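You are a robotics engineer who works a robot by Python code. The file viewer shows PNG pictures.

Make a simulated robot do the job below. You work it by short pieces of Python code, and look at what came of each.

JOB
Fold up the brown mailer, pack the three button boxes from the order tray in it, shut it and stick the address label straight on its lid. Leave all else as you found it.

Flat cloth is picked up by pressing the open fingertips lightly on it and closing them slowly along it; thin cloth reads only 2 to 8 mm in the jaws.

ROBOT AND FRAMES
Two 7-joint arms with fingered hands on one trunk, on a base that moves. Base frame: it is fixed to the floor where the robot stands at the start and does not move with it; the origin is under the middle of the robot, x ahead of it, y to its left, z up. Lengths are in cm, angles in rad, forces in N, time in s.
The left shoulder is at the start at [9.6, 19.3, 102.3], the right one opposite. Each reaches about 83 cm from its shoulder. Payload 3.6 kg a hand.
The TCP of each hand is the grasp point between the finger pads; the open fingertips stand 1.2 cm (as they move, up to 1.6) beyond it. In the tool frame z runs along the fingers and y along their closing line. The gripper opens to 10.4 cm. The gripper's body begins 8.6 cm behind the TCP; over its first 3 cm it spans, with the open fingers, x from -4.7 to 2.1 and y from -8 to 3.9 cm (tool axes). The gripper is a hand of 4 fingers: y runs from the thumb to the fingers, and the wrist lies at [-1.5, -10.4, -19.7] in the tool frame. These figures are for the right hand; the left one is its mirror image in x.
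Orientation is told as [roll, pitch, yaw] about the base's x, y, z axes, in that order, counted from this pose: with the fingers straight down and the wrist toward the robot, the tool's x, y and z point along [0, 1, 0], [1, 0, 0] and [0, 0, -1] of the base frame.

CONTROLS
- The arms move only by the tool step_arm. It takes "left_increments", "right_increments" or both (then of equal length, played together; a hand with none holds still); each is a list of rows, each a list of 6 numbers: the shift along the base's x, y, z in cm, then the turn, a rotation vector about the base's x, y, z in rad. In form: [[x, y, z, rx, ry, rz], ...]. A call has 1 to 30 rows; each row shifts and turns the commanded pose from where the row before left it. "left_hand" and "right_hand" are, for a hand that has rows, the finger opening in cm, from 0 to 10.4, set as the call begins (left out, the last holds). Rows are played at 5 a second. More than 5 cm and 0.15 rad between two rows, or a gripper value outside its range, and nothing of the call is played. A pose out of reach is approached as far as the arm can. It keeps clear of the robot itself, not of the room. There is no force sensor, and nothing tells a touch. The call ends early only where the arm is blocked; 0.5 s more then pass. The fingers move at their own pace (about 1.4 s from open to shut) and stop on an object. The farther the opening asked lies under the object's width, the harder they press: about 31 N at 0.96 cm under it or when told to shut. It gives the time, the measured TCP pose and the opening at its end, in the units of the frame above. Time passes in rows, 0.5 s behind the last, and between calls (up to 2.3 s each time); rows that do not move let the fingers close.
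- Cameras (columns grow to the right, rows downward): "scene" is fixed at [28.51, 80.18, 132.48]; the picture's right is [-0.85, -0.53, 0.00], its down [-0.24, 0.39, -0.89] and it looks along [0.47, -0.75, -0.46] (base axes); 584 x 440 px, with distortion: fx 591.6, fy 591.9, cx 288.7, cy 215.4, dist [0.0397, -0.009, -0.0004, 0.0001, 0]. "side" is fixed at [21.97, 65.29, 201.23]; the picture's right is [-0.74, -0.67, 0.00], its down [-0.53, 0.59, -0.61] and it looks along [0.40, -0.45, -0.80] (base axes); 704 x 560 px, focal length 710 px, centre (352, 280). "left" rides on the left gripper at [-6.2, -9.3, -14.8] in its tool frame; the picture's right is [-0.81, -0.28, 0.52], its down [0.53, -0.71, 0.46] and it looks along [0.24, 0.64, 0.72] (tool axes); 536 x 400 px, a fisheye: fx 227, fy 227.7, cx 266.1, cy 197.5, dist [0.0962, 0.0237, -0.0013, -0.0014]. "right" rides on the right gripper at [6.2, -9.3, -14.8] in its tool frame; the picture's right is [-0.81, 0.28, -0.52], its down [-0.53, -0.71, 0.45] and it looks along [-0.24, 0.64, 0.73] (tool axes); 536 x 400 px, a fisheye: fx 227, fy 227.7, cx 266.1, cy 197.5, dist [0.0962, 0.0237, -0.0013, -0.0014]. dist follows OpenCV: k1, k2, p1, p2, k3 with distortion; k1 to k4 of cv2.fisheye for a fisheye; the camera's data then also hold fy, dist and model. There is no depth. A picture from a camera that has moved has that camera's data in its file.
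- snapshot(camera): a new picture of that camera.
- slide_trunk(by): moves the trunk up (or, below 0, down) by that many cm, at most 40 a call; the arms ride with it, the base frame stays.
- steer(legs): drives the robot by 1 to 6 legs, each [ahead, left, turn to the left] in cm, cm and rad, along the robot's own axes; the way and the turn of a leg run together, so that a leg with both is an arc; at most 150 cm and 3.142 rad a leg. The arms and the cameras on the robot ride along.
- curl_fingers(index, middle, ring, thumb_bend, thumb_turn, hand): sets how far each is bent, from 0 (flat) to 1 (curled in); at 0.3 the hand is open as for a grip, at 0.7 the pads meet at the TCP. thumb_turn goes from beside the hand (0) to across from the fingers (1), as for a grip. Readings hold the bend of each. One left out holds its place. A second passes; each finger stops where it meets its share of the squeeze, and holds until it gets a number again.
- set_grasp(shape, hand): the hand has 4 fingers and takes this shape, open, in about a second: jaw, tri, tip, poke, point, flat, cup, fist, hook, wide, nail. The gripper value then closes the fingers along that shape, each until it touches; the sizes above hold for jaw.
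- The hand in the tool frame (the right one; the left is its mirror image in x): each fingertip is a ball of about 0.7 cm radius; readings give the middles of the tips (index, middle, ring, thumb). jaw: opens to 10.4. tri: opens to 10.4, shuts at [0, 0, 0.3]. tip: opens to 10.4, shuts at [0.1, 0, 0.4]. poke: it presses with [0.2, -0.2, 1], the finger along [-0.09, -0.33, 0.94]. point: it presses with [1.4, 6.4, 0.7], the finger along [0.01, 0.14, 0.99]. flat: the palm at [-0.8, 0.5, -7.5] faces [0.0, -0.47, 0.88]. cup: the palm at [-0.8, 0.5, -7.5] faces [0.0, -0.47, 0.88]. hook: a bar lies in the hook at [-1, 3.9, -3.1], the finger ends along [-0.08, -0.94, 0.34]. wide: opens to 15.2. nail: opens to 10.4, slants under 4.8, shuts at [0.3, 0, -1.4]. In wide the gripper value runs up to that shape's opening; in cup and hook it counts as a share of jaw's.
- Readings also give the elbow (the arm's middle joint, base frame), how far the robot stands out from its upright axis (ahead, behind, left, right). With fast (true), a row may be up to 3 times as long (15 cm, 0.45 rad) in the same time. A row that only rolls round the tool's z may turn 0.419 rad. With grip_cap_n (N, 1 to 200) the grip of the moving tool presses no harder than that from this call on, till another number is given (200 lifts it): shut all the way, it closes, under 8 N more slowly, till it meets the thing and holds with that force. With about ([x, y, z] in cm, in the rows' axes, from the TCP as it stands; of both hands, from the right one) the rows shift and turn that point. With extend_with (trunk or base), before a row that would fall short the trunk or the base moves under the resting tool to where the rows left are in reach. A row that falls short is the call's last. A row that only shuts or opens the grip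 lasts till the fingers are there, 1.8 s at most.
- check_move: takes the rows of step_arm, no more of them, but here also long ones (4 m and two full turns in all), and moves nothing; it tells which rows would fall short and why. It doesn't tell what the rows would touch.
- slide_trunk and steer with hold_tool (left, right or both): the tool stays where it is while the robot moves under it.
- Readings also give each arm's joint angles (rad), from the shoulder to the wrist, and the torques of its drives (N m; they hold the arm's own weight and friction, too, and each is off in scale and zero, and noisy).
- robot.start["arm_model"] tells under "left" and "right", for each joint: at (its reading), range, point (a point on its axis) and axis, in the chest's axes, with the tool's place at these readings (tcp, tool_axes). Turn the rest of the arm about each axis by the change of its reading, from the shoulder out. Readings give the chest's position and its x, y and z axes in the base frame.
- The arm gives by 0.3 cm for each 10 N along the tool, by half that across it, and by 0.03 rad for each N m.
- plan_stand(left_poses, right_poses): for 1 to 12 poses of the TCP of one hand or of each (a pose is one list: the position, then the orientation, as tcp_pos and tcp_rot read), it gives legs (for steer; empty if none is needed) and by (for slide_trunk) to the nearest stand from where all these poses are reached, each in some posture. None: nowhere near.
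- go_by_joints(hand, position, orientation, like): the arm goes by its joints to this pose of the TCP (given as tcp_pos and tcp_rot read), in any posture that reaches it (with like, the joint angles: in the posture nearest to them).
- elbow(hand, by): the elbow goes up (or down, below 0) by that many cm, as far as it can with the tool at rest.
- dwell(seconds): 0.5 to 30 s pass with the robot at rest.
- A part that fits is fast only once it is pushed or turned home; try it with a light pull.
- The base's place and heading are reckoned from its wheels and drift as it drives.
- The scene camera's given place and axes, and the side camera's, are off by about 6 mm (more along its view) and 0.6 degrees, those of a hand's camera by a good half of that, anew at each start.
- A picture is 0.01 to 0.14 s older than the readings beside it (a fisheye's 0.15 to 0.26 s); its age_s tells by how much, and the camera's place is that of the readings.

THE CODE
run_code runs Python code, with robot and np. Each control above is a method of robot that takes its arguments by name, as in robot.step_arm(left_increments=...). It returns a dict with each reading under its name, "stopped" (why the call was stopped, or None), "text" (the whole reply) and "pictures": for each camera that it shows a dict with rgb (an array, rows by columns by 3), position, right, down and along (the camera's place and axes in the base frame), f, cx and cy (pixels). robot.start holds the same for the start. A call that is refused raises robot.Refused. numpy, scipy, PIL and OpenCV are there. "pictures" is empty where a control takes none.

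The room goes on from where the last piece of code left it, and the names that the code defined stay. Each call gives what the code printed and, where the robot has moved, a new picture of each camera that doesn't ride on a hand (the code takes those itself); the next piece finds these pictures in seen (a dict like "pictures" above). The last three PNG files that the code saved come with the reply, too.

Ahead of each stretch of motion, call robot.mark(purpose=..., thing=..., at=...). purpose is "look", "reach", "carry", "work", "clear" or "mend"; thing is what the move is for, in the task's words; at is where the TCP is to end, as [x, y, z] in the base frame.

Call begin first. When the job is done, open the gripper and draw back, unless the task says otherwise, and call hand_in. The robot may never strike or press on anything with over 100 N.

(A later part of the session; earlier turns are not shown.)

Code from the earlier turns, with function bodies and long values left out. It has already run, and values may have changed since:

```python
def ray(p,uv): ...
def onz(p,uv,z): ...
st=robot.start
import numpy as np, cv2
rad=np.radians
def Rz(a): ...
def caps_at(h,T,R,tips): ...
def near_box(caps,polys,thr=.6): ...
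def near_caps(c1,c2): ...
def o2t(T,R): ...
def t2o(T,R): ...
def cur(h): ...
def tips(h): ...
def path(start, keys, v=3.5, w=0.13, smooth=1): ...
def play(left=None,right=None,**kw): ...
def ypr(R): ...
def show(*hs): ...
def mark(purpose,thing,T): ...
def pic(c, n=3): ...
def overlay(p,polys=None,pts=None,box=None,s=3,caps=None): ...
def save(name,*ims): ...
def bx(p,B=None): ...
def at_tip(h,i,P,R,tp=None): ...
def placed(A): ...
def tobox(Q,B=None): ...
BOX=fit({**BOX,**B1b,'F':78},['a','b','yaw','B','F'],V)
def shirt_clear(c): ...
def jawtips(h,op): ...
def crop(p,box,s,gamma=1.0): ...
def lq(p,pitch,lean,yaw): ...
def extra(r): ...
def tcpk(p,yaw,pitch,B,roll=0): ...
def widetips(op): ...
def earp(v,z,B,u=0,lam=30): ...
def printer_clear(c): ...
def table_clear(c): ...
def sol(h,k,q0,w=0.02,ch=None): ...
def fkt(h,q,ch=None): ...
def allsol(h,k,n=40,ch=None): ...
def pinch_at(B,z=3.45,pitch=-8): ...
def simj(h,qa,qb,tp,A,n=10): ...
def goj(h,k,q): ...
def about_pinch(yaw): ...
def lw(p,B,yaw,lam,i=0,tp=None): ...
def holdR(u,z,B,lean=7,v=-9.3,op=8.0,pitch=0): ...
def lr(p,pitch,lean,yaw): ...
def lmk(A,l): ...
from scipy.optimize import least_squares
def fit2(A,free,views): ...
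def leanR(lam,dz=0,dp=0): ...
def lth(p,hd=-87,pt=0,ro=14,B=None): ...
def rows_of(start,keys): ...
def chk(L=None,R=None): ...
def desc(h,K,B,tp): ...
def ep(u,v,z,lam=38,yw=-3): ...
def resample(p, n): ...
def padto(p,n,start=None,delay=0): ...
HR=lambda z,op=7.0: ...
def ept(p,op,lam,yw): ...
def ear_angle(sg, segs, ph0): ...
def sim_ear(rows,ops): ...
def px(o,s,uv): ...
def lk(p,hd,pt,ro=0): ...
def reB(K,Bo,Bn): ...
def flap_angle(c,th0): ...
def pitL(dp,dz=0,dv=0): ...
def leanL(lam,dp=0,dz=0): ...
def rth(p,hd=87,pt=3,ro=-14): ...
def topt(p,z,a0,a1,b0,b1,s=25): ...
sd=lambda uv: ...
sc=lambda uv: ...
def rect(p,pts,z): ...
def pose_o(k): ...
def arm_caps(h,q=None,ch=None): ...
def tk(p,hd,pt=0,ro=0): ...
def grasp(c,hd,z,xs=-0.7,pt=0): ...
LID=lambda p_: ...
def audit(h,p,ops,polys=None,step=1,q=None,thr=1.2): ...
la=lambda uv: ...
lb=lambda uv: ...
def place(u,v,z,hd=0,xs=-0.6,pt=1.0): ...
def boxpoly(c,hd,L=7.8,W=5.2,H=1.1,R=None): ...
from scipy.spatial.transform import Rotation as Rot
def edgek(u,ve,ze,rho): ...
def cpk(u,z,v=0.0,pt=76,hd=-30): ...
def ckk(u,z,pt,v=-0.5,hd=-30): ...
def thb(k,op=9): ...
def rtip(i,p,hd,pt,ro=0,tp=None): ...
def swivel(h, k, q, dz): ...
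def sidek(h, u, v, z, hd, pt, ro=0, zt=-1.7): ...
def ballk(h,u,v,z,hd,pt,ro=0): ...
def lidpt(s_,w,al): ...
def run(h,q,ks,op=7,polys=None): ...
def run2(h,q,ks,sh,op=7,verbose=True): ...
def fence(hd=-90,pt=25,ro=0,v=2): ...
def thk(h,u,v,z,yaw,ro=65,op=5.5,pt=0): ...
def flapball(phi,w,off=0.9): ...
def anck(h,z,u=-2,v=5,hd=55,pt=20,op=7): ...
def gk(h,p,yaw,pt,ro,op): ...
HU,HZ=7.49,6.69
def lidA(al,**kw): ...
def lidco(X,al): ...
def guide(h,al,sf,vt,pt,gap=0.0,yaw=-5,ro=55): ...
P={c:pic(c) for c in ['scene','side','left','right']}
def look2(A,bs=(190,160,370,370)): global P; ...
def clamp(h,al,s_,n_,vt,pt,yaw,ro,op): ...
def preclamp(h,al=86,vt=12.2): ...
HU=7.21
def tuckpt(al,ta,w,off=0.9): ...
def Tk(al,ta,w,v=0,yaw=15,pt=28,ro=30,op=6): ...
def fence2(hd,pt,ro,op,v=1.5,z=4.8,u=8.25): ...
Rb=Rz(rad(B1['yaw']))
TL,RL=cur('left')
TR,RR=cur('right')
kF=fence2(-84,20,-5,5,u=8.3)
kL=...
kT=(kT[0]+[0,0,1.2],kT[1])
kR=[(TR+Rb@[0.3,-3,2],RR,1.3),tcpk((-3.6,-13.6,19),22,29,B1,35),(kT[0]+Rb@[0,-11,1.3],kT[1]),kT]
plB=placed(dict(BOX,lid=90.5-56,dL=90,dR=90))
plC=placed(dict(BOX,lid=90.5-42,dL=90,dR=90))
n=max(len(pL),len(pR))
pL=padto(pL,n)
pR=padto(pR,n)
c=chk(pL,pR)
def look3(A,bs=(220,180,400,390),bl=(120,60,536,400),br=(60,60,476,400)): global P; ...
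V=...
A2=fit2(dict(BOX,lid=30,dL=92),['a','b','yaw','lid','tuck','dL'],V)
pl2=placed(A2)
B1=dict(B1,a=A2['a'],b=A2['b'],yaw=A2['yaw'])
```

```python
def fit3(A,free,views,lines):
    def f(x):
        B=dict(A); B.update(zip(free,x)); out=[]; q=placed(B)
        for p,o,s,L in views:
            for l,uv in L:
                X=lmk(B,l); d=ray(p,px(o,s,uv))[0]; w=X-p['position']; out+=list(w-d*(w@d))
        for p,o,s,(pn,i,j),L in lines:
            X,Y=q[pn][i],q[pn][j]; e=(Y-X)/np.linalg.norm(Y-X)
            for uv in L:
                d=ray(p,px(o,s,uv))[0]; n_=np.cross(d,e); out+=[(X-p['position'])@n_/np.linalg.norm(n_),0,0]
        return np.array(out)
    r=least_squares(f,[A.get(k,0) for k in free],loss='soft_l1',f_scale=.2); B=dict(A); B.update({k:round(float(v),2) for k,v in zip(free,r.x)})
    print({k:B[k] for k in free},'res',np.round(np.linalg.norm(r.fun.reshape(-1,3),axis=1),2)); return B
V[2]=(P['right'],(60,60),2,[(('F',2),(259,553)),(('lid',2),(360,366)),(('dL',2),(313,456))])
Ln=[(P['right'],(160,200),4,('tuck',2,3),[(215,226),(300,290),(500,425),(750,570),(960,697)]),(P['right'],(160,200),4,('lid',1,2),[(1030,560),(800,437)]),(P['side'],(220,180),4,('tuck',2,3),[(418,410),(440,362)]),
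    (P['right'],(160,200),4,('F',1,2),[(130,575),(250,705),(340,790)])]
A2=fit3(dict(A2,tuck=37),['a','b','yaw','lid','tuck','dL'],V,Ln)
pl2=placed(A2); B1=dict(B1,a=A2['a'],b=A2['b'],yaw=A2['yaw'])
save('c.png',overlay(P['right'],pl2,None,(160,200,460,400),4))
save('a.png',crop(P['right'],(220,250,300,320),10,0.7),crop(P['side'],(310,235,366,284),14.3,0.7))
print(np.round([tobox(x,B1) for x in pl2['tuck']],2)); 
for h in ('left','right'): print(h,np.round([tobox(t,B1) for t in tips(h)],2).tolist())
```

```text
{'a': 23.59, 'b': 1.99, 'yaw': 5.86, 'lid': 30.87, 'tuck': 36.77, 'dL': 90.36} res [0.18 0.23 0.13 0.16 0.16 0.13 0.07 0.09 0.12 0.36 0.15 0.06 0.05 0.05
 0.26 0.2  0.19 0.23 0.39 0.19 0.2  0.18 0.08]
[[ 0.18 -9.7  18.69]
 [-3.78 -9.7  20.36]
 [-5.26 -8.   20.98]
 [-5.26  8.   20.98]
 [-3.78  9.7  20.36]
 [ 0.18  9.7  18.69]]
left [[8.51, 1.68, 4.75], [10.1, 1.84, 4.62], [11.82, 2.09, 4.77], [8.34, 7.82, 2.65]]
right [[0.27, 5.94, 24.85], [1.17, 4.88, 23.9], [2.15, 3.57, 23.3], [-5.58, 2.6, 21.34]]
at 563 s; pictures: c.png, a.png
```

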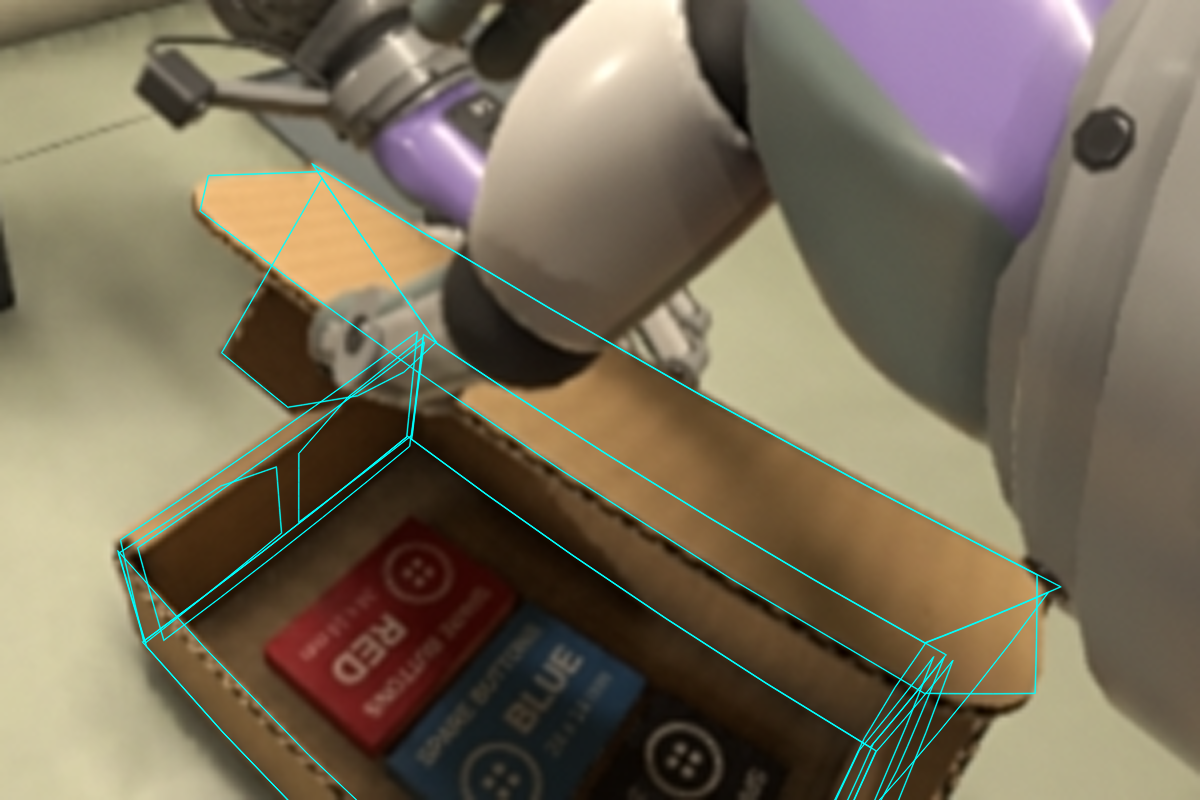

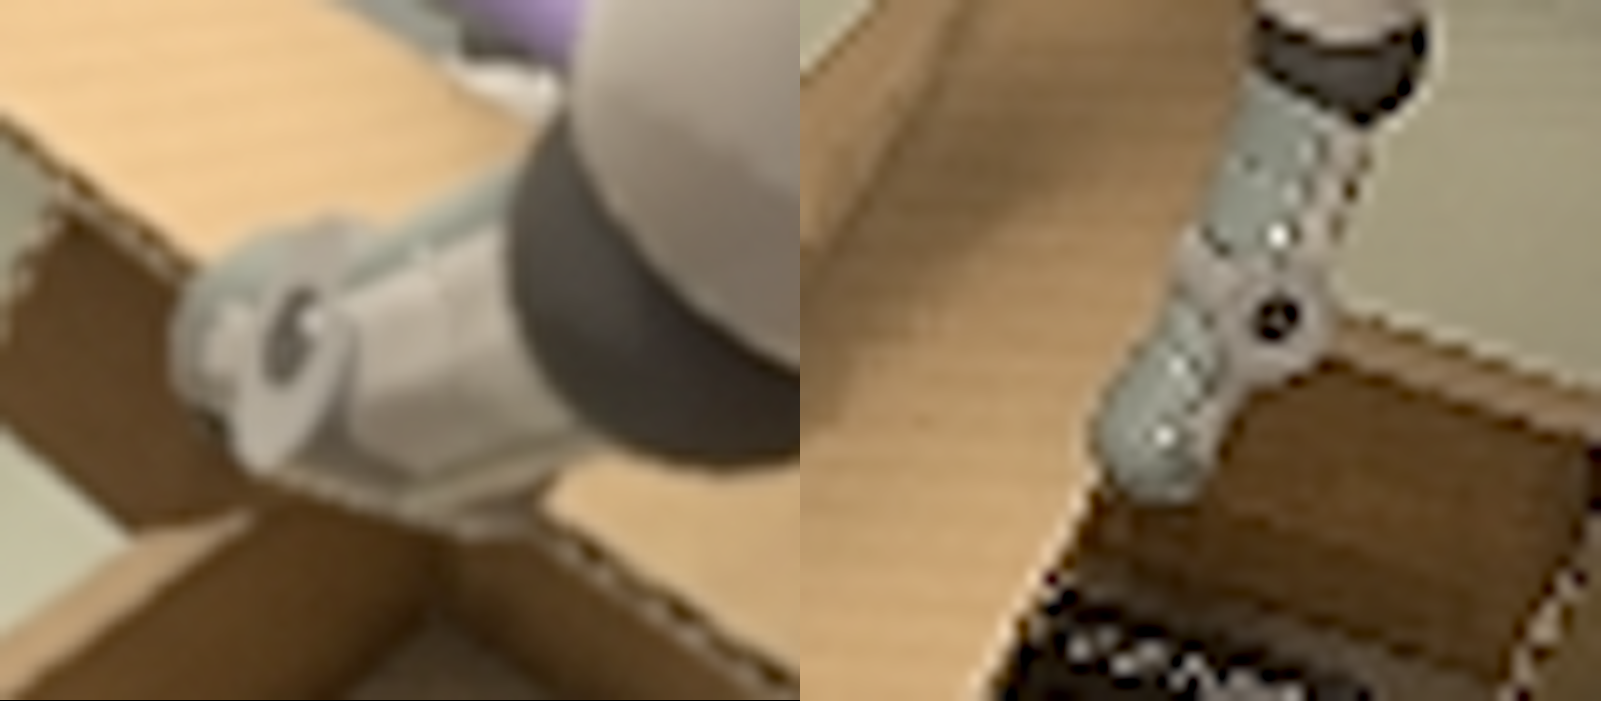

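```python
BOX.update({k:A2[k] for k in ['a','b','yaw','lid','tuck','dL']}); BOX['dR']=90; pl=placed(BOX); Rb=Rz(rad(B1['yaw']))
TR,RR=cur('right')
def Tu(u,z,v=2.6,R=None): 
    R=RR if R is None else R
    return at_tip('right',3,bx([u,v,z],B1),R,jawtips('right',6))
seq=[(60,37,5.1),(50,40,4.93),(40,43,4.76),(31.5,48,4.6),(28.5,60,4.4),(28,80,4.15),(29,104,3.87)]
pts_=[tuckpt(*s_) for s_ in seq]; print(np.round(pts_,2).tolist())
p1=path(cur('right'),[Tu(-5.3,22.3),Tu(-4.2,22.3),Tu(*pts_[0])],v=0.9,smooth=0)
p2=path(p1[-1],[Tu(*x) for x in pts_[1:4]],v=1.1,smooth=0)
p3=path(p2[-1],[Tu(*x) for x in pts_[4:]],v=0.6,smooth=0)
pR=p1+p2+p3; print(len(p1),len(p2),len(p3))
pL=path(cur('left'),[(cur('left')[0]+Rb@[-0.3,0,0],cur('left')[1])],v=0.15); pL=padto(pL,len(pR),cur('left'),8)
q=np.array(st['right_joint angles']); cl=caps_at('left',*pL[-1],jawtips('left',5))+arm_caps('left')
for i,k in enumerate(pR):
    q=sol('right',k,q)[0]
    if i%4==0 or i==len(pR)-1:
        c=caps_at('right',k[0],k[1],jawtips('right',6))+arm_caps('right',q); print(i,np.round(q,2),shirt_clear(c),near_caps(c,cl))
c=chk(pL,pR); print(c)
if c==['every row is in reach']:
    mark('work','tuck flap of the mailer',pR[-1][0])
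    r=play(left=pL,right=pR); show('left','right')
    look3(dict(BOX,lid=90.5-29,tuck=104))
```

```text
[[-4.08, 21.55], [-6.42, 19.08], [-8.24, 16.27], [-9.31, 13.51], [-9.23, 11.79], [-8.33, 10.5], [-6.82, 9.92]]
5 11 9
0 [ 1.26  0.62 -0.32  2.06  1.38 -1.16  0.37] (np.float64(8.0), 'elbow') (10.3, 'ring2', 'palm')
4 [ 1.28  0.6  -0.34  2.    1.37 -1.16  0.34] (np.float64(7.7), 'elbow') (9.4, 'ring2', 'palm')
8 [ 1.16  0.64 -0.31  2.1   1.36 -1.12  0.34] (np.float64(8.7), 'elbow') (8.6, 'ring2', 'palm')
12 [ 1.04  0.67 -0.29  2.16  1.34 -1.07  0.31] (np.float64(10.5), 'elbow') (8.2, 'ring2', 'palm')
16 [ 0.92  0.67 -0.28  2.18  1.33 -1.01  0.24] (np.float64(9.1), 'bulge') (7.9, 'ring2', 'palm')
20 [ 0.9   0.66 -0.3   2.13  1.33 -0.98  0.17] (np.float64(7.9), 'bulge') (7.0, 'ring2', 'palm')
24 [ 0.93  0.63 -0.32  2.05  1.34 -0.97  0.12] (np.float64(6.8), 'bulge') (5.2, 'ring2', 'palm')
['every row is in reach']
left tcp [31.59  7.84  4.2 ] ypr [-77.5  20.1  -5.2] err [0.15 0.2  0.19] [-0.1  0.1 -0. ] open 5.0 wide [0.51, 0.51, 0.51, 0.5, 1.0]
   tips [[31.69, 4.67, 4.95], [33.25, 4.99, 4.82], [34.94, 5.42, 4.97], [31.0, 10.81, 2.81]] tool [[-0.56, 3.18, 0.42], [1.04, 3.16, 0.41], [2.76, 3.16, 0.09], [0.09, -3.32, 0.26]]
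   q [2.187, 0.33, -2.21, 1.061, 0.072, 0.709, 1.552] tq [14.71, -1.03, 5.56, 0.41, 0.55, 1.06, 0.26] elbow [ 9. 37. 32.]
right tcp [19.21  5.57 11.64] ypr [31.  24.5 35.5] err [-0.27  0.05 -0.07] [ 0.2  0.7 -0.3] open 6.13 jaw [0.47, 0.47, 0.47, 0.46, 0.99]
   tips [[21.76, 7.91, 13.26], [22.76, 6.94, 12.31], [23.86, 5.74, 11.7], [16.0, 3.91, 9.83]] tool [[0.6, 3.76, 0.35], [-1.08, 3.69, 0.4], [-2.78, 3.73, 0.03], [0.1, -4.03, 0.26]]
   q [0.922, 0.639, -0.328, 2.065, 1.335, -0.962, 0.138] tq [9.48, 2.94, 3.63, 2.99, -0.47, 1.56, -0.29] elbow [-10. -27.   8.]
at 569 s; pictures: scene, side, a.png, b.png, c.png
```

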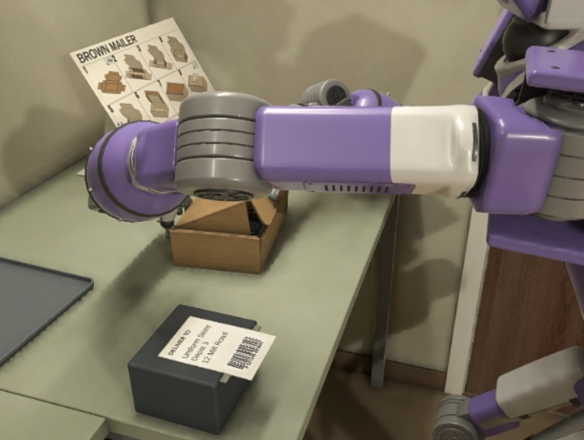

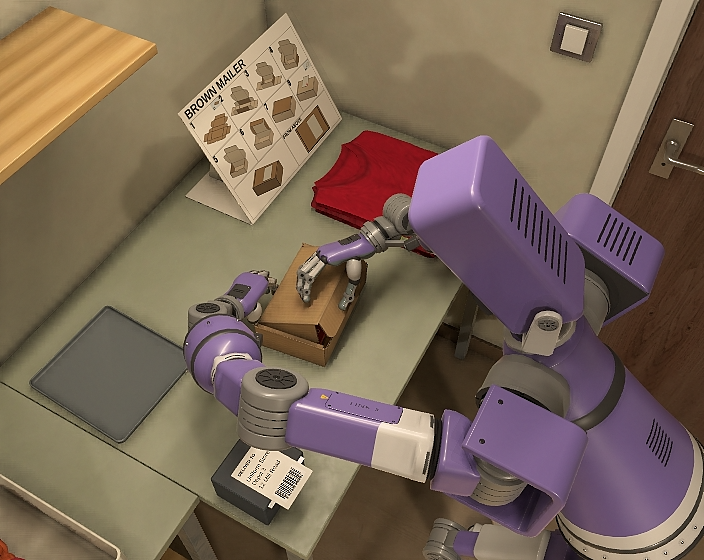

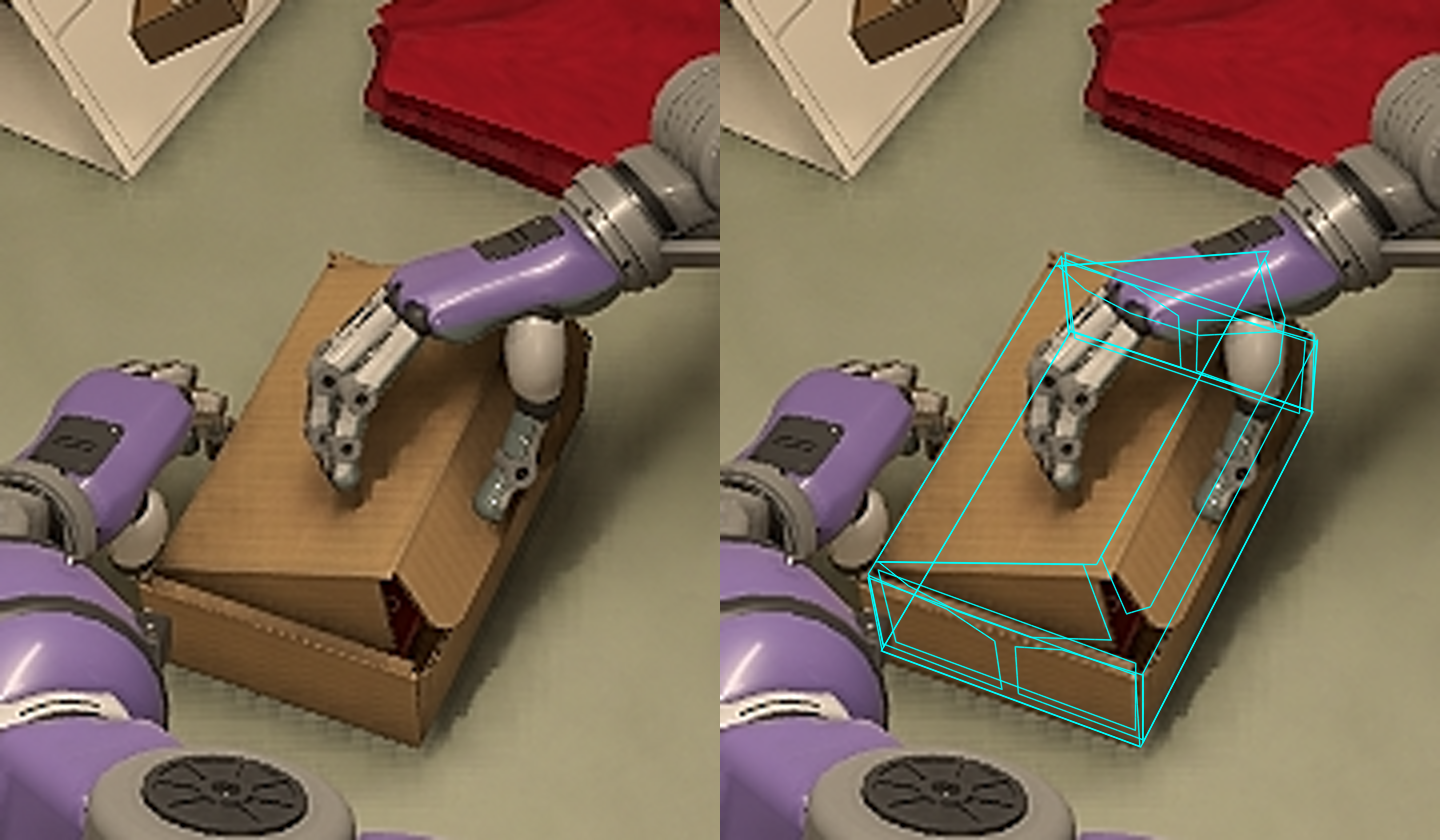

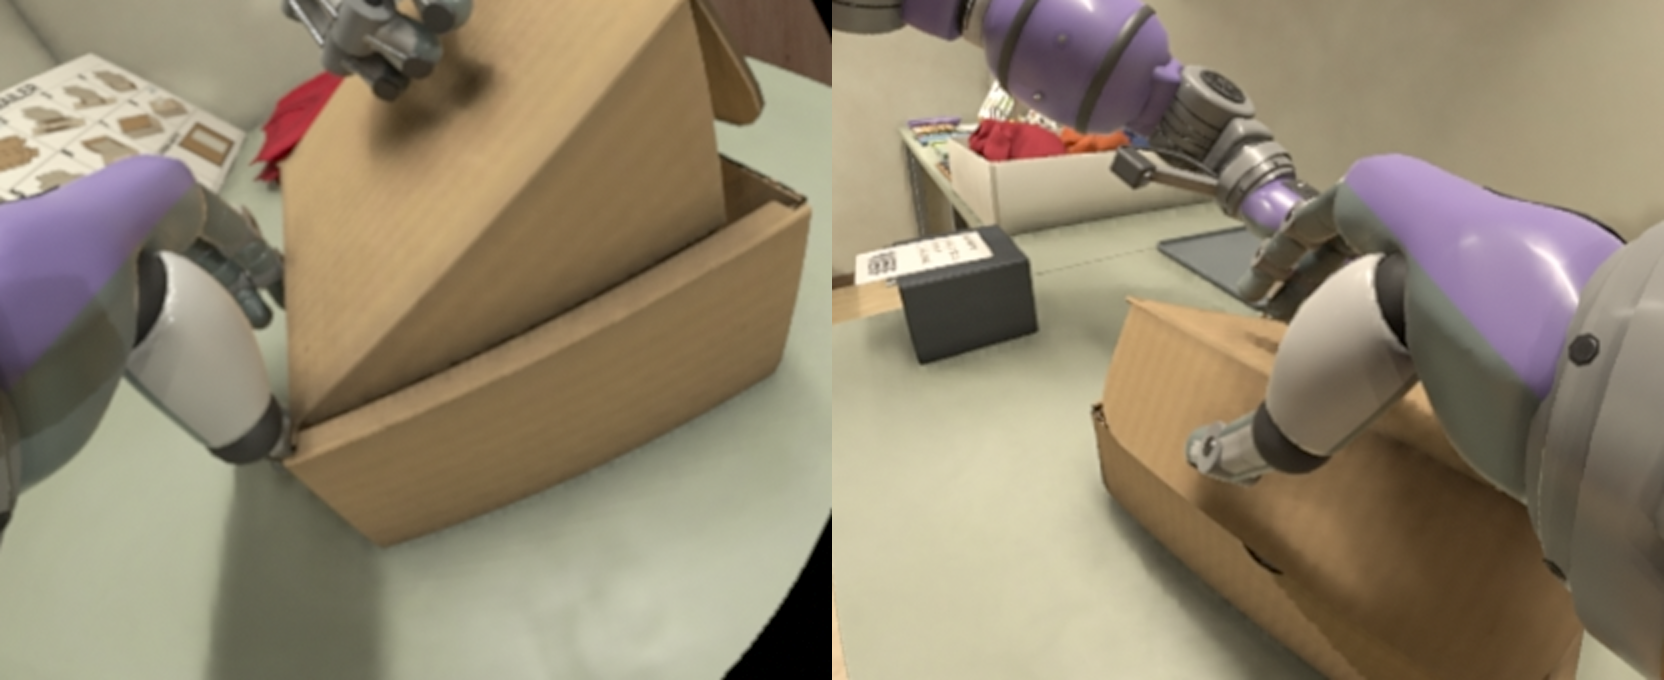

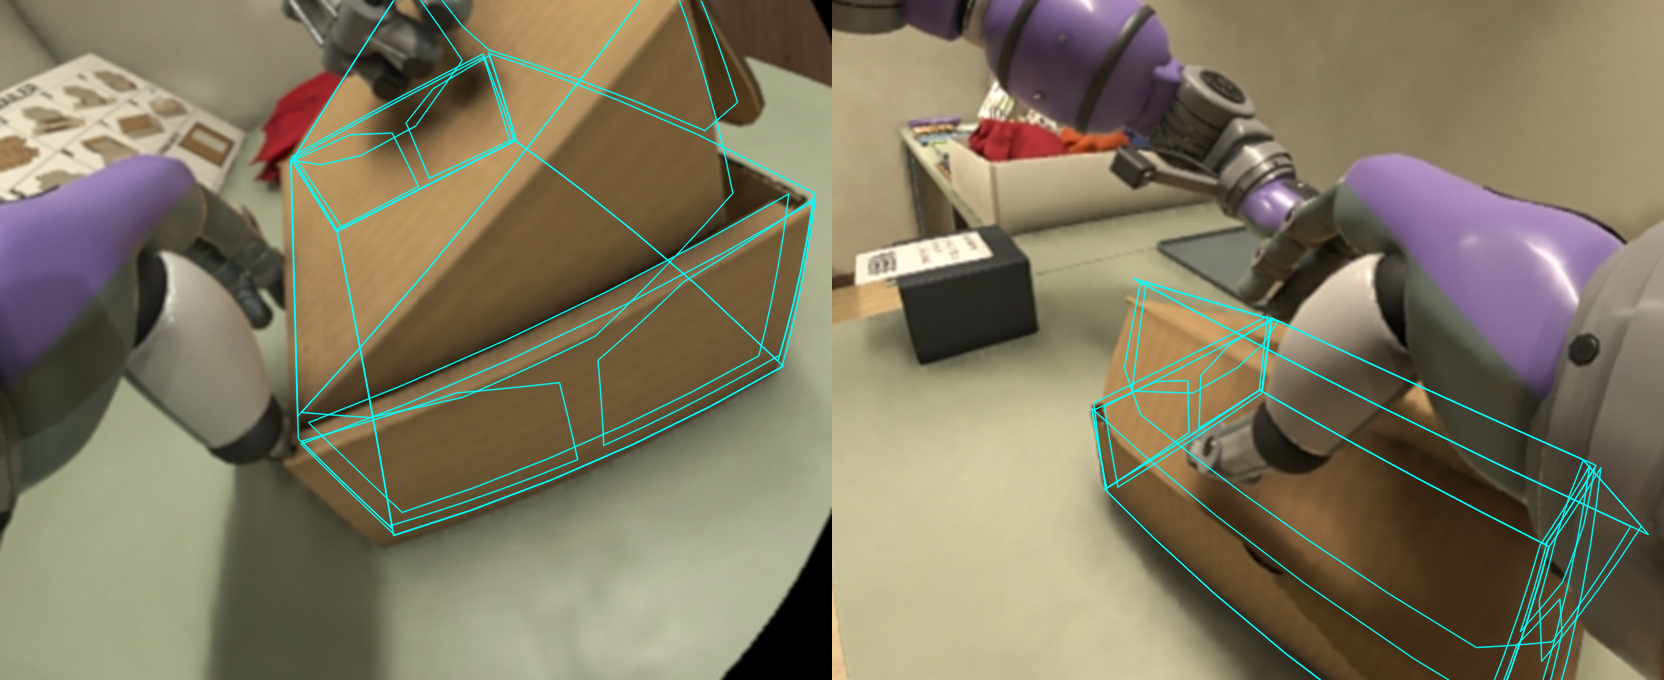

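```python
V=[(P['side'],(220,180),4,[(('F',1),(588,338)),(('F',2),(418,675)),(('base',3),(418,745)),(('lid',2),(388,577))]),
   (P['left'],(120,60),2,[(('base',3),(776,372)),(('base',2),(384,546)),(('F',2),(808,203))]),
   (P['right'],(60,60),2,[(('F',2),(260,408)),(('lid',2),(296,298))])]
Ln=[(P['right'],(60,60),2,('tuck',2,3),[(300,455),(410,540),(450,573)]),(P['side'],(220,180),4,('tuck',2,3),[(470,612),(497,555)]),(P['side'],(220,180),4,('lid',1,2),[(440,470),(480,395)]),(P['left'],(120,60),2,('lid',2,3),[(450,255),(670,25)])]
A2=fit3(dict(BOX,lid=65,tuck=90),['a','b','yaw','lid','tuck','F'],V,Ln)
pl2=placed(A2); B1=dict(B1,a=A2['a'],b=A2['b'],yaw=A2['yaw'])
save('c.png',overlay(P['left'],pl2,None,(400,40,536,190),5),overlay(P['scene'],pl2,None,(220,180,300,255),10))
save('a.png',crop(P['left'],(400,40,536,190),5,0.7),crop(P['scene'],(220,180,300,255),10,0.7))
save('b.png',crop(P['right'],(170,190,450,400),3,0.7),crop(P['side'],(300,260,380,370),5.73,0.7))
print(np.round([tobox(x,B1) for x in pl2['tuck']],2),np.round([tobox(x,B1) for x in pl2['F']],2)); 
for h in ('left','right'): print(h,np.round([tobox(t,B1) for t in tips(h)],2).tolist())
```

```text
{'a': 23.92, 'b': 2.16, 'yaw': 6.66, 'lid': 65.86, 'tuck': 84.2, 'F': 87.65} res [0.04 0.14 0.08 0.29 0.13 0.22 0.19 0.12 0.03 0.   0.14 0.06 0.1  0.03
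 0.04 0.07 0.22 0.02]
[[-5.43 -9.7  12.49]
 [-7.61 -9.7   8.79]
 [-8.42 -8.    7.41]
 [-8.42  8.    7.41]
 [-7.61  9.7   8.79]
 [-5.43  9.7  12.49]] [[ -7.15 -10.95   0.15]
 [ -7.42 -10.95   6.69]
 [ -7.42  10.95   6.69]
 [ -7.15  10.95   0.15]]
left [[8.0, 1.59, 4.95], [9.59, 1.73, 4.82], [11.32, 1.97, 4.97], [8.03, 7.77, 2.81]]
right [[-1.47, 5.96, 13.26], [-0.6, 4.89, 12.31], [0.36, 3.56, 11.7], [-7.66, 2.66, 9.83]]
at 569 s; pictures: c.png, a.png, b.png
```

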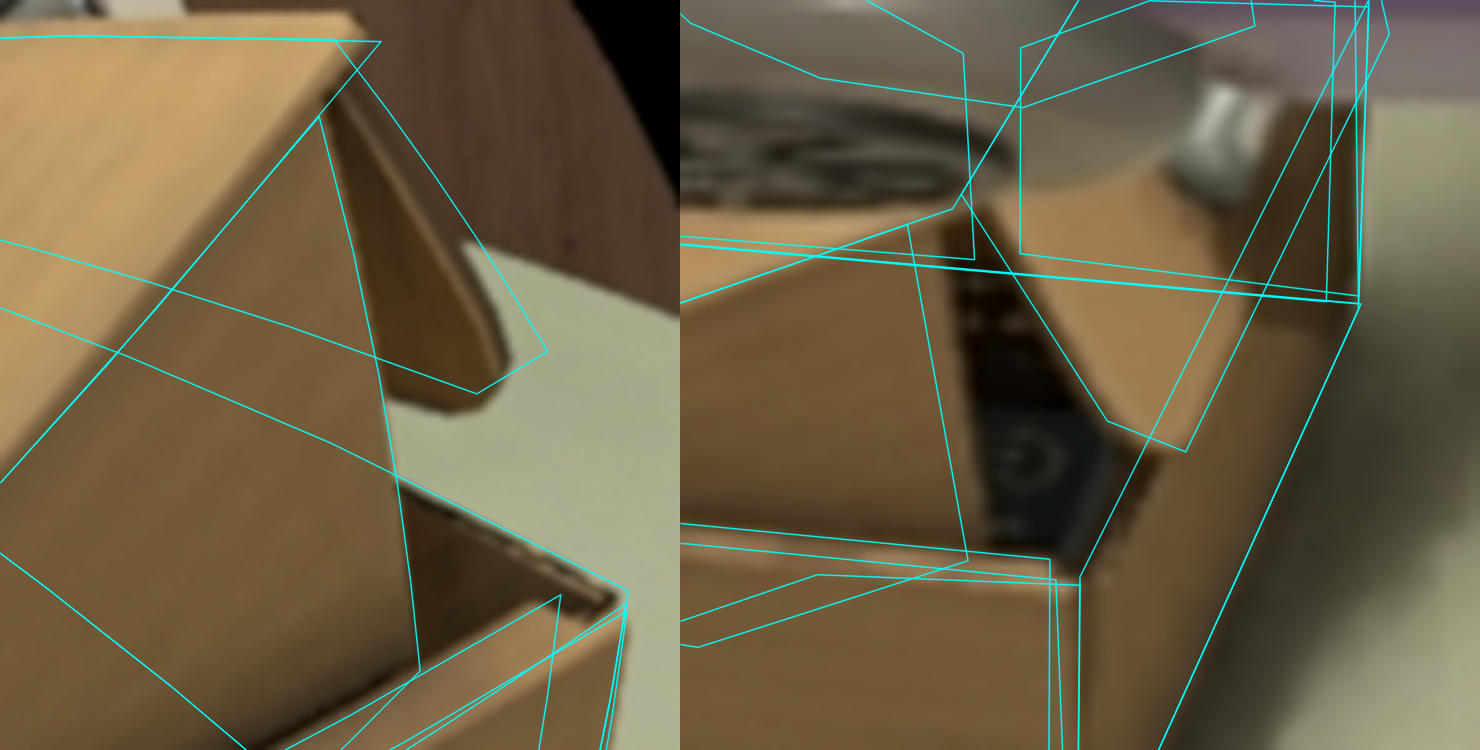

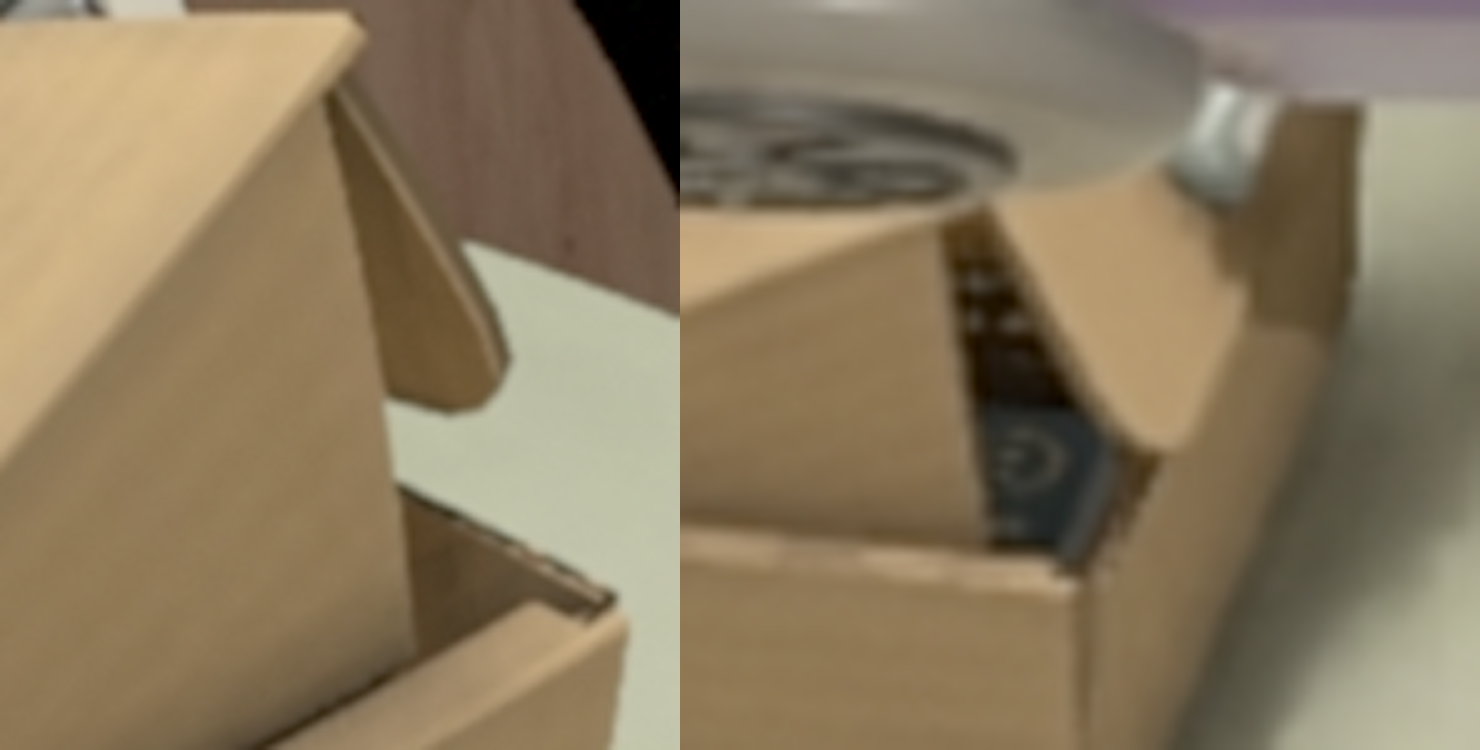

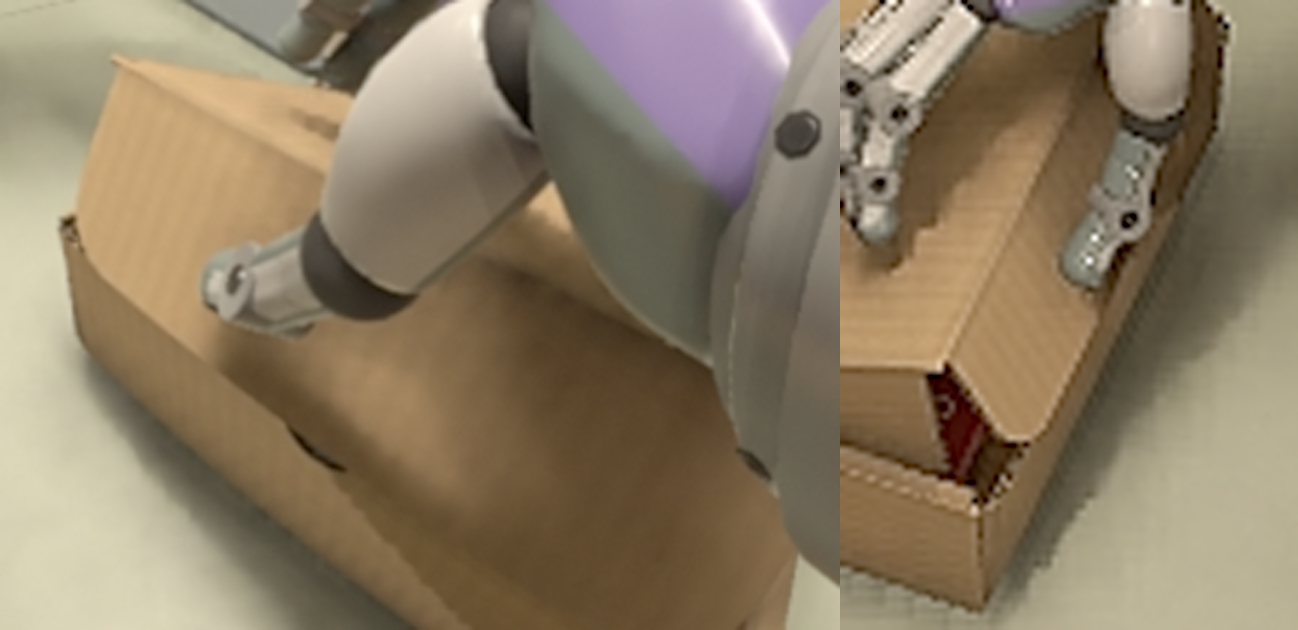

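```python
BOX.update({k:A2[k] for k in ['a','b','yaw','lid','tuck']}); pl=placed(BOX); Rb=Rz(rad(B1['yaw']))
T,R=cur('right'); pR=path(cur('right'),[(T+Rb@[1.4,0,0.5],R)],v=0.4,smooth=0)
mark('work','tuck flap of the mailer',pR[-1][0])
r=play(right=pR); show('left','right')
def look4(A):
    global P
    P={c:pic(c) for c in ['scene','side','left','right']}; q=placed(A)
    save('c.png',overlay(P['left'],q,None,(400,40,536,190),5),overlay(P['scene'],q,None,(220,180,300,255),10))
    save('a.png',crop(P['left'],(400,40,536,190),5,0.7),crop(P['scene'],(220,180,300,255),10,0.7))
    save('b.png',crop(P['right'],(170,190,450,400),3,0.7),crop(P['side'],(245,240,380,370),4.85,0.7))
look4(dict(BOX,lid=90.5-28,tuck=106))
for h in ('left','right'): print(h,np.round([tobox(t,B1) for t in tips(h)],2).tolist())
```

```text
left tcp [31.77  7.85  4.12] ypr [-77.7  20.1  -5.1] err [0.33 0.21 0.11] [-0.1  0.1 -0.2] open 5.03 wide [0.5, 0.51, 0.51, 0.51, 1.0]
   tips [[31.85, 4.68, 4.87], [33.41, 5.0, 4.74], [35.1, 5.42, 4.89], [31.14, 10.74, 2.67]] tool [[-0.56, 3.18, 0.42], [1.04, 3.16, 0.41], [2.76, 3.16, 0.09], [0.03, -3.28, 0.34]]
   q [2.187, 0.33, -2.21, 1.059, 0.072, 0.71, 1.55] tq [14.85, -1.29, 5.71, 0.99, 0.63, 1.17, 0.27] elbow [ 9. 37. 32.]
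right tcp [20.51  5.6  12.14] ypr [31.  24.7 35.5] err [-0.36 -0.07 -0.07] [ 0.2  0.5 -0.3] open 5.9 jaw [0.47, 0.47, 0.47, 0.48, 1.0]
   tips [[23.06, 7.94, 13.77], [24.06, 6.98, 12.82], [25.16, 5.78, 12.21], [17.6, 4.09, 10.43]] tool [[0.6, 3.76, 0.35], [-1.08, 3.69, 0.4], [-2.78, 3.73, 0.03], [0.06, -3.69, 0.27]]
   q [0.97, 0.621, -0.342, 2.018, 1.344, -0.976, 0.127] tq [10.65, 2.03, 3.03, 3.3, -0.62, 1.38, -0.26] elbow [ -8. -26.   9.]
left [[8.17, 1.59, 4.87], [9.76, 1.72, 4.74], [11.49, 1.94, 4.89], [8.16, 7.69, 2.67]]
right [[-0.18, 5.84, 13.77], [0.7, 4.77, 12.82], [1.65, 3.45, 12.21], [-6.05, 2.65, 10.43]]
at 570 s; pictures: scene, side, c.png, a.png, b.png
```

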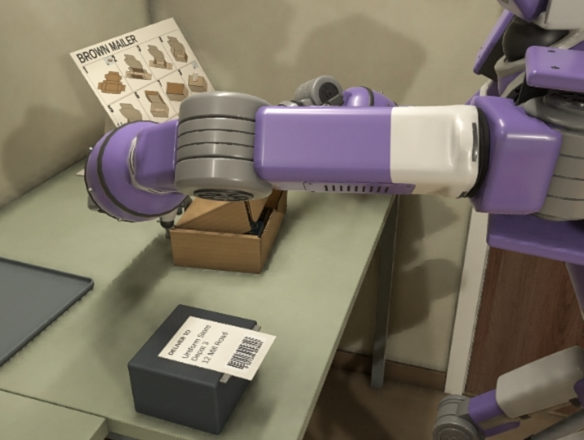

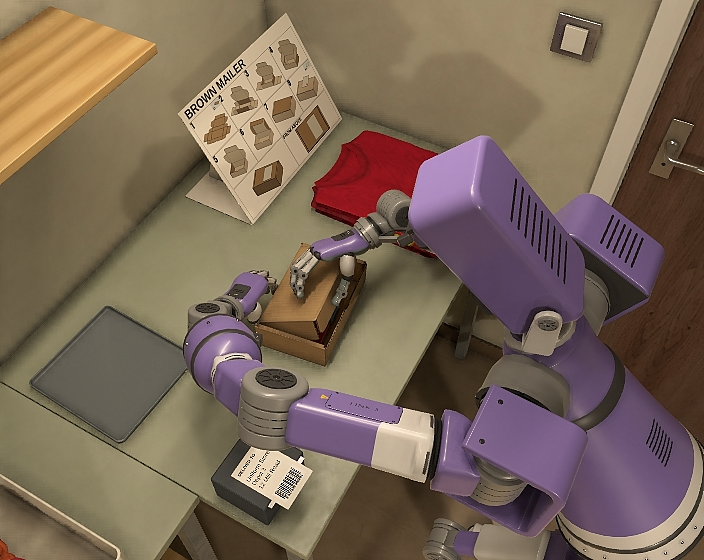

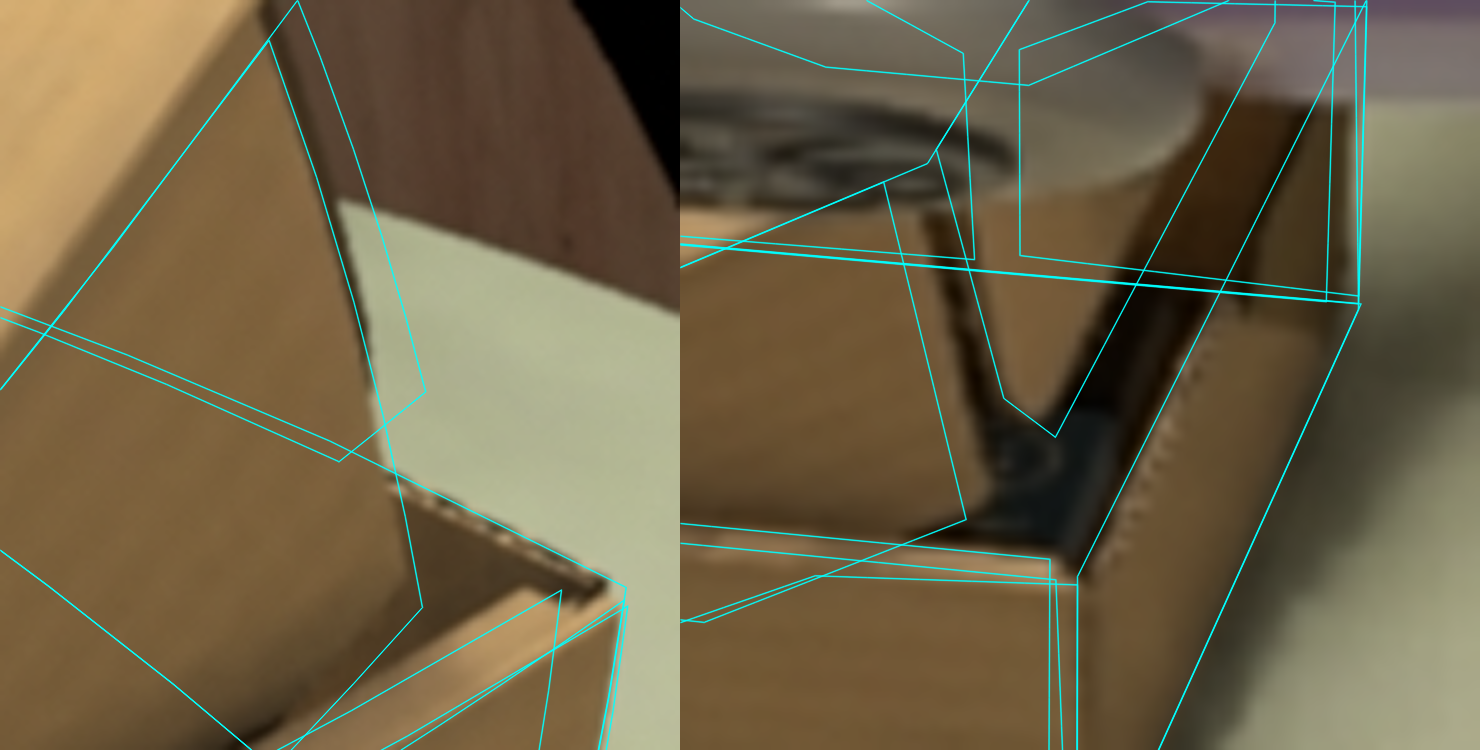

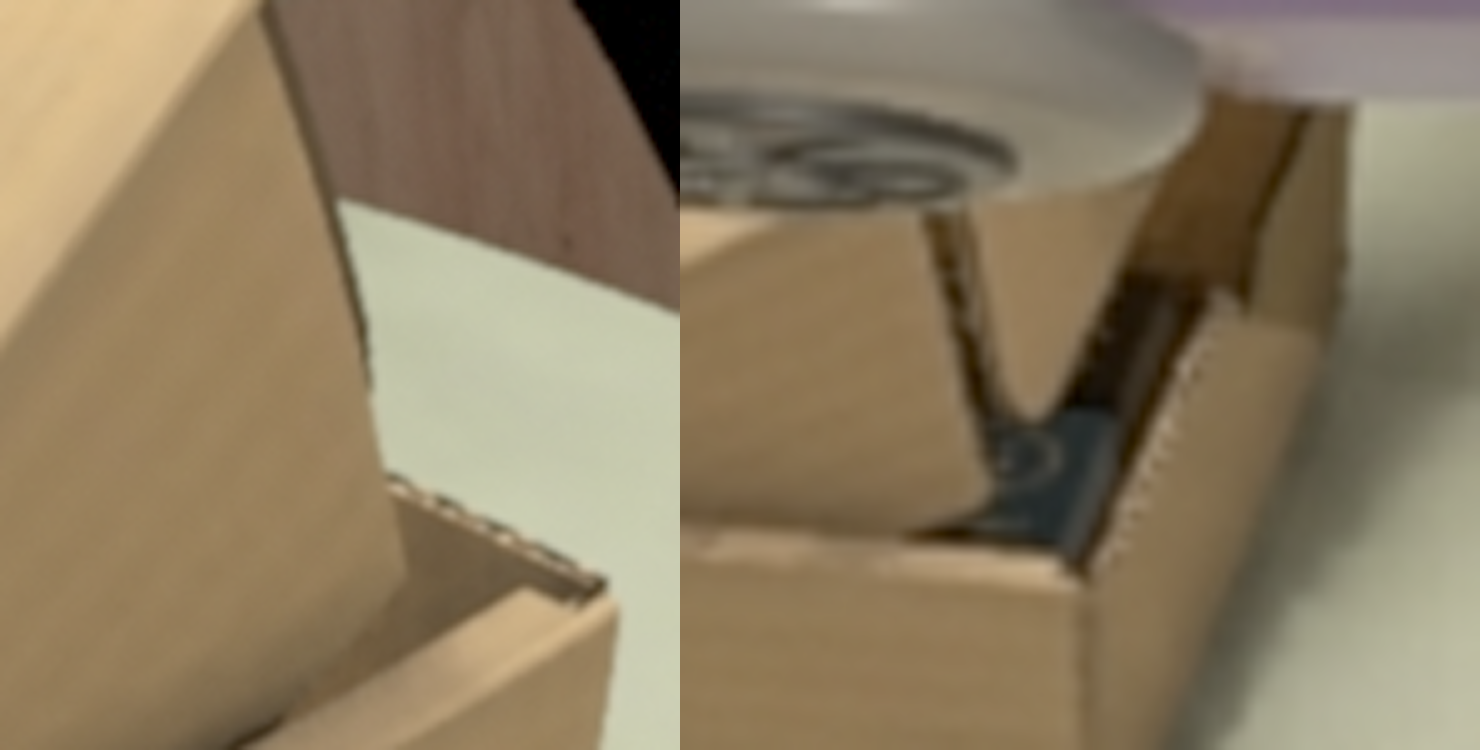

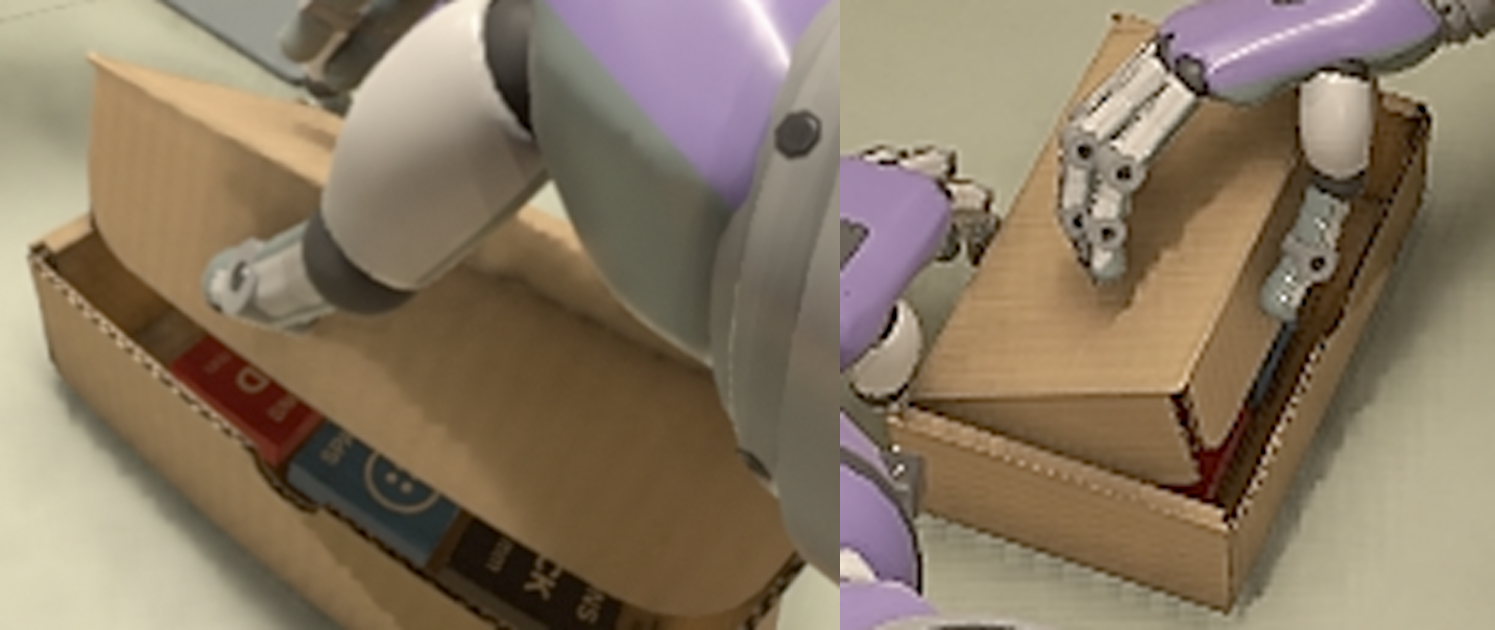

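```python
B1=dict(B1,a=B1['a']+0.15); BOX['a']=B1['a']
for uv in [(200,340),(172,382),(285,462),(330,470),(425,555)]:
    print(uv,np.round(tobox(o2t(onz(P['right'],px((170,190),3,uv),t2o(np.array([0,0,1.4]))[2])),B1),2) if False else np.round(tobox(onz(P['right'],px((170,190),3,uv),1.4),B1),2))
T,R=cur('right'); th=tobox(tips('right')[3],B1); thc=tobox(T+R@jawtips('right',6)[3],B1); print(th,thc)
rr=np.hypot(HU-th[0],th[2]-HZ); g0=np.arctan2(th[2]-HZ,HU-th[0]); g1=np.arcsin((8.05-HZ)/rr); print(rr,np.degrees([g0,g1]))
ks=[]
for f in np.linspace(0,1,7)[1:]:
    g=g0+(g1-g0)*f; d=np.array([HU-rr*np.cos(g)-th[0]-0.15*f,0,HZ+rr*np.sin(g)-th[2]])
    Rn=Rot.from_rotvec(Rb@np.array([0,1,0])*rad(4.0)*f).as_matrix()@R
    k=at_tip('right',3,bx(thc+d,B1),Rn,jawtips('right',6)); ks.append(k); al=28.5+np.degrees(g-g0)
    print(round(al,1),np.round(ypr(Rn),1),[lidco(t+[-0.3,0,0],al).tolist() for t in jawtips('right',6)@k[1].T+k[0]])
```

```text
(200, 340) [[-2.81  7.4   1.4 ]]
(172, 382) [[-4.9   6.67  1.4 ]]
(285, 462) [[-4.49  1.65  1.4 ]]
(330, 470) [[-3.73  0.37  1.4 ]]
(425, 555) [[-4.18 -3.62  1.4 ]]
[-6.2018171   2.67050159 10.43252016] [-5.87768764  2.58175949 10.42365791]
13.924198178569434 [15.59157229  5.60511186]
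26.8 [31.4 24.4 35.3] [[9.82, -2.5, 5.94], [8.55, -2.1, 4.88], [7.44, -2.06, 3.55], [13.57, 3.12, 2.62]]
25.2 [31.2 23.8 35.6] [[9.62, -2.33, 5.94], [8.37, -1.88, 4.88], [7.26, -1.8, 3.55], [13.59, 3.13, 2.62]]
23.5 [31.1 23.2 35.9] [[9.42, -2.15, 5.94], [8.19, -1.65, 4.88], [7.08, -1.52, 3.55], [13.61, 3.14, 2.62]]
21.8 [31.  22.6 36.2] [[9.23, -1.97, 5.94], [8.03, -1.42, 4.88], [6.92, -1.25, 3.55], [13.64, 3.15, 2.62]]
20.2 [30.9 22.  36.5] [[9.05, -1.78, 5.94], [7.87, -1.18, 4.88], [6.78, -0.96, 3.55], [13.66, 3.15, 2.62]]
18.5 [30.8 21.4 36.8] [[8.88, -1.58, 5.94], [7.72, -0.94, 4.88], [6.64, -0.67, 3.55], [13.69, 3.16, 2.62]]
at 570 s; pictures: none, as the robot has not moved
```

```python
mark('work','lid and tuck flap of the mailer',ks[-1][0])
r=play(right=ks); show('left','right')
look4(dict(BOX,lid=90.5-18.5,tuck=110))
for h in ('left','right'): print(h,np.round([tobox(t,B1) for t in tips(h)],2).tolist())
```

```text
left tcp [31.7   7.63  4.12] ypr [-77.5  20.1  -5.1] err [ 0.26 -0.01  0.11] [-0.1  0.1 -0. ] open 4.97 wide [0.52, 0.51, 0.51, 0.5, 1.0]
   tips [[31.71, 4.54, 4.86], [33.35, 4.78, 4.74], [35.04, 5.21, 4.89], [30.92, 10.59, 2.83]] tool [[-0.62, 3.09, 0.4], [1.04, 3.16, 0.41], [2.76, 3.16, 0.09], [-0.1, -3.31, 0.17]]
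   q [2.187, 0.33, -2.21, 1.061, 0.072, 0.707, 1.55] tq [15.11, -0.57, 5.64, 0.26, 0.59, 0.99, 0.24] elbow [ 9. 37. 31.]
right tcp [20.26  5.64  9.6 ] ypr [30.8 21.  36.8] err [-0.14  0.02 -0.01] [-0.2  0.3 -0. ] open 5.95 jaw [0.47, 0.47, 0.47, 0.48, 1.0]
   tips [[22.89, 8.02, 11.02], [23.83, 7.05, 10.02], [24.9, 5.84, 9.36], [17.1, 4.0, 8.07]] tool [[0.6, 3.76, 0.35], [-1.08, 3.69, 0.4], [-2.78, 3.73, 0.03], [0.07, -3.87, 0.25]]
   q [0.951, 0.618, -0.367, 1.977, 1.351, -0.986, 0.119] tq [10.39, 2.31, 3.36, 3.9, -0.45, 1.43, -0.16] elbow [ -9. -26.   9.]
left [[7.87, 1.48, 4.86], [9.52, 1.53, 4.74], [11.25, 1.76, 4.89], [7.79, 7.57, 2.83]]
right [[-0.49, 5.95, 11.02], [0.33, 4.88, 10.02], [1.25, 3.56, 9.36], [-6.71, 2.64, 8.07]]
at 572 s; pictures: scene, side, c.png, a.png, b.png
```

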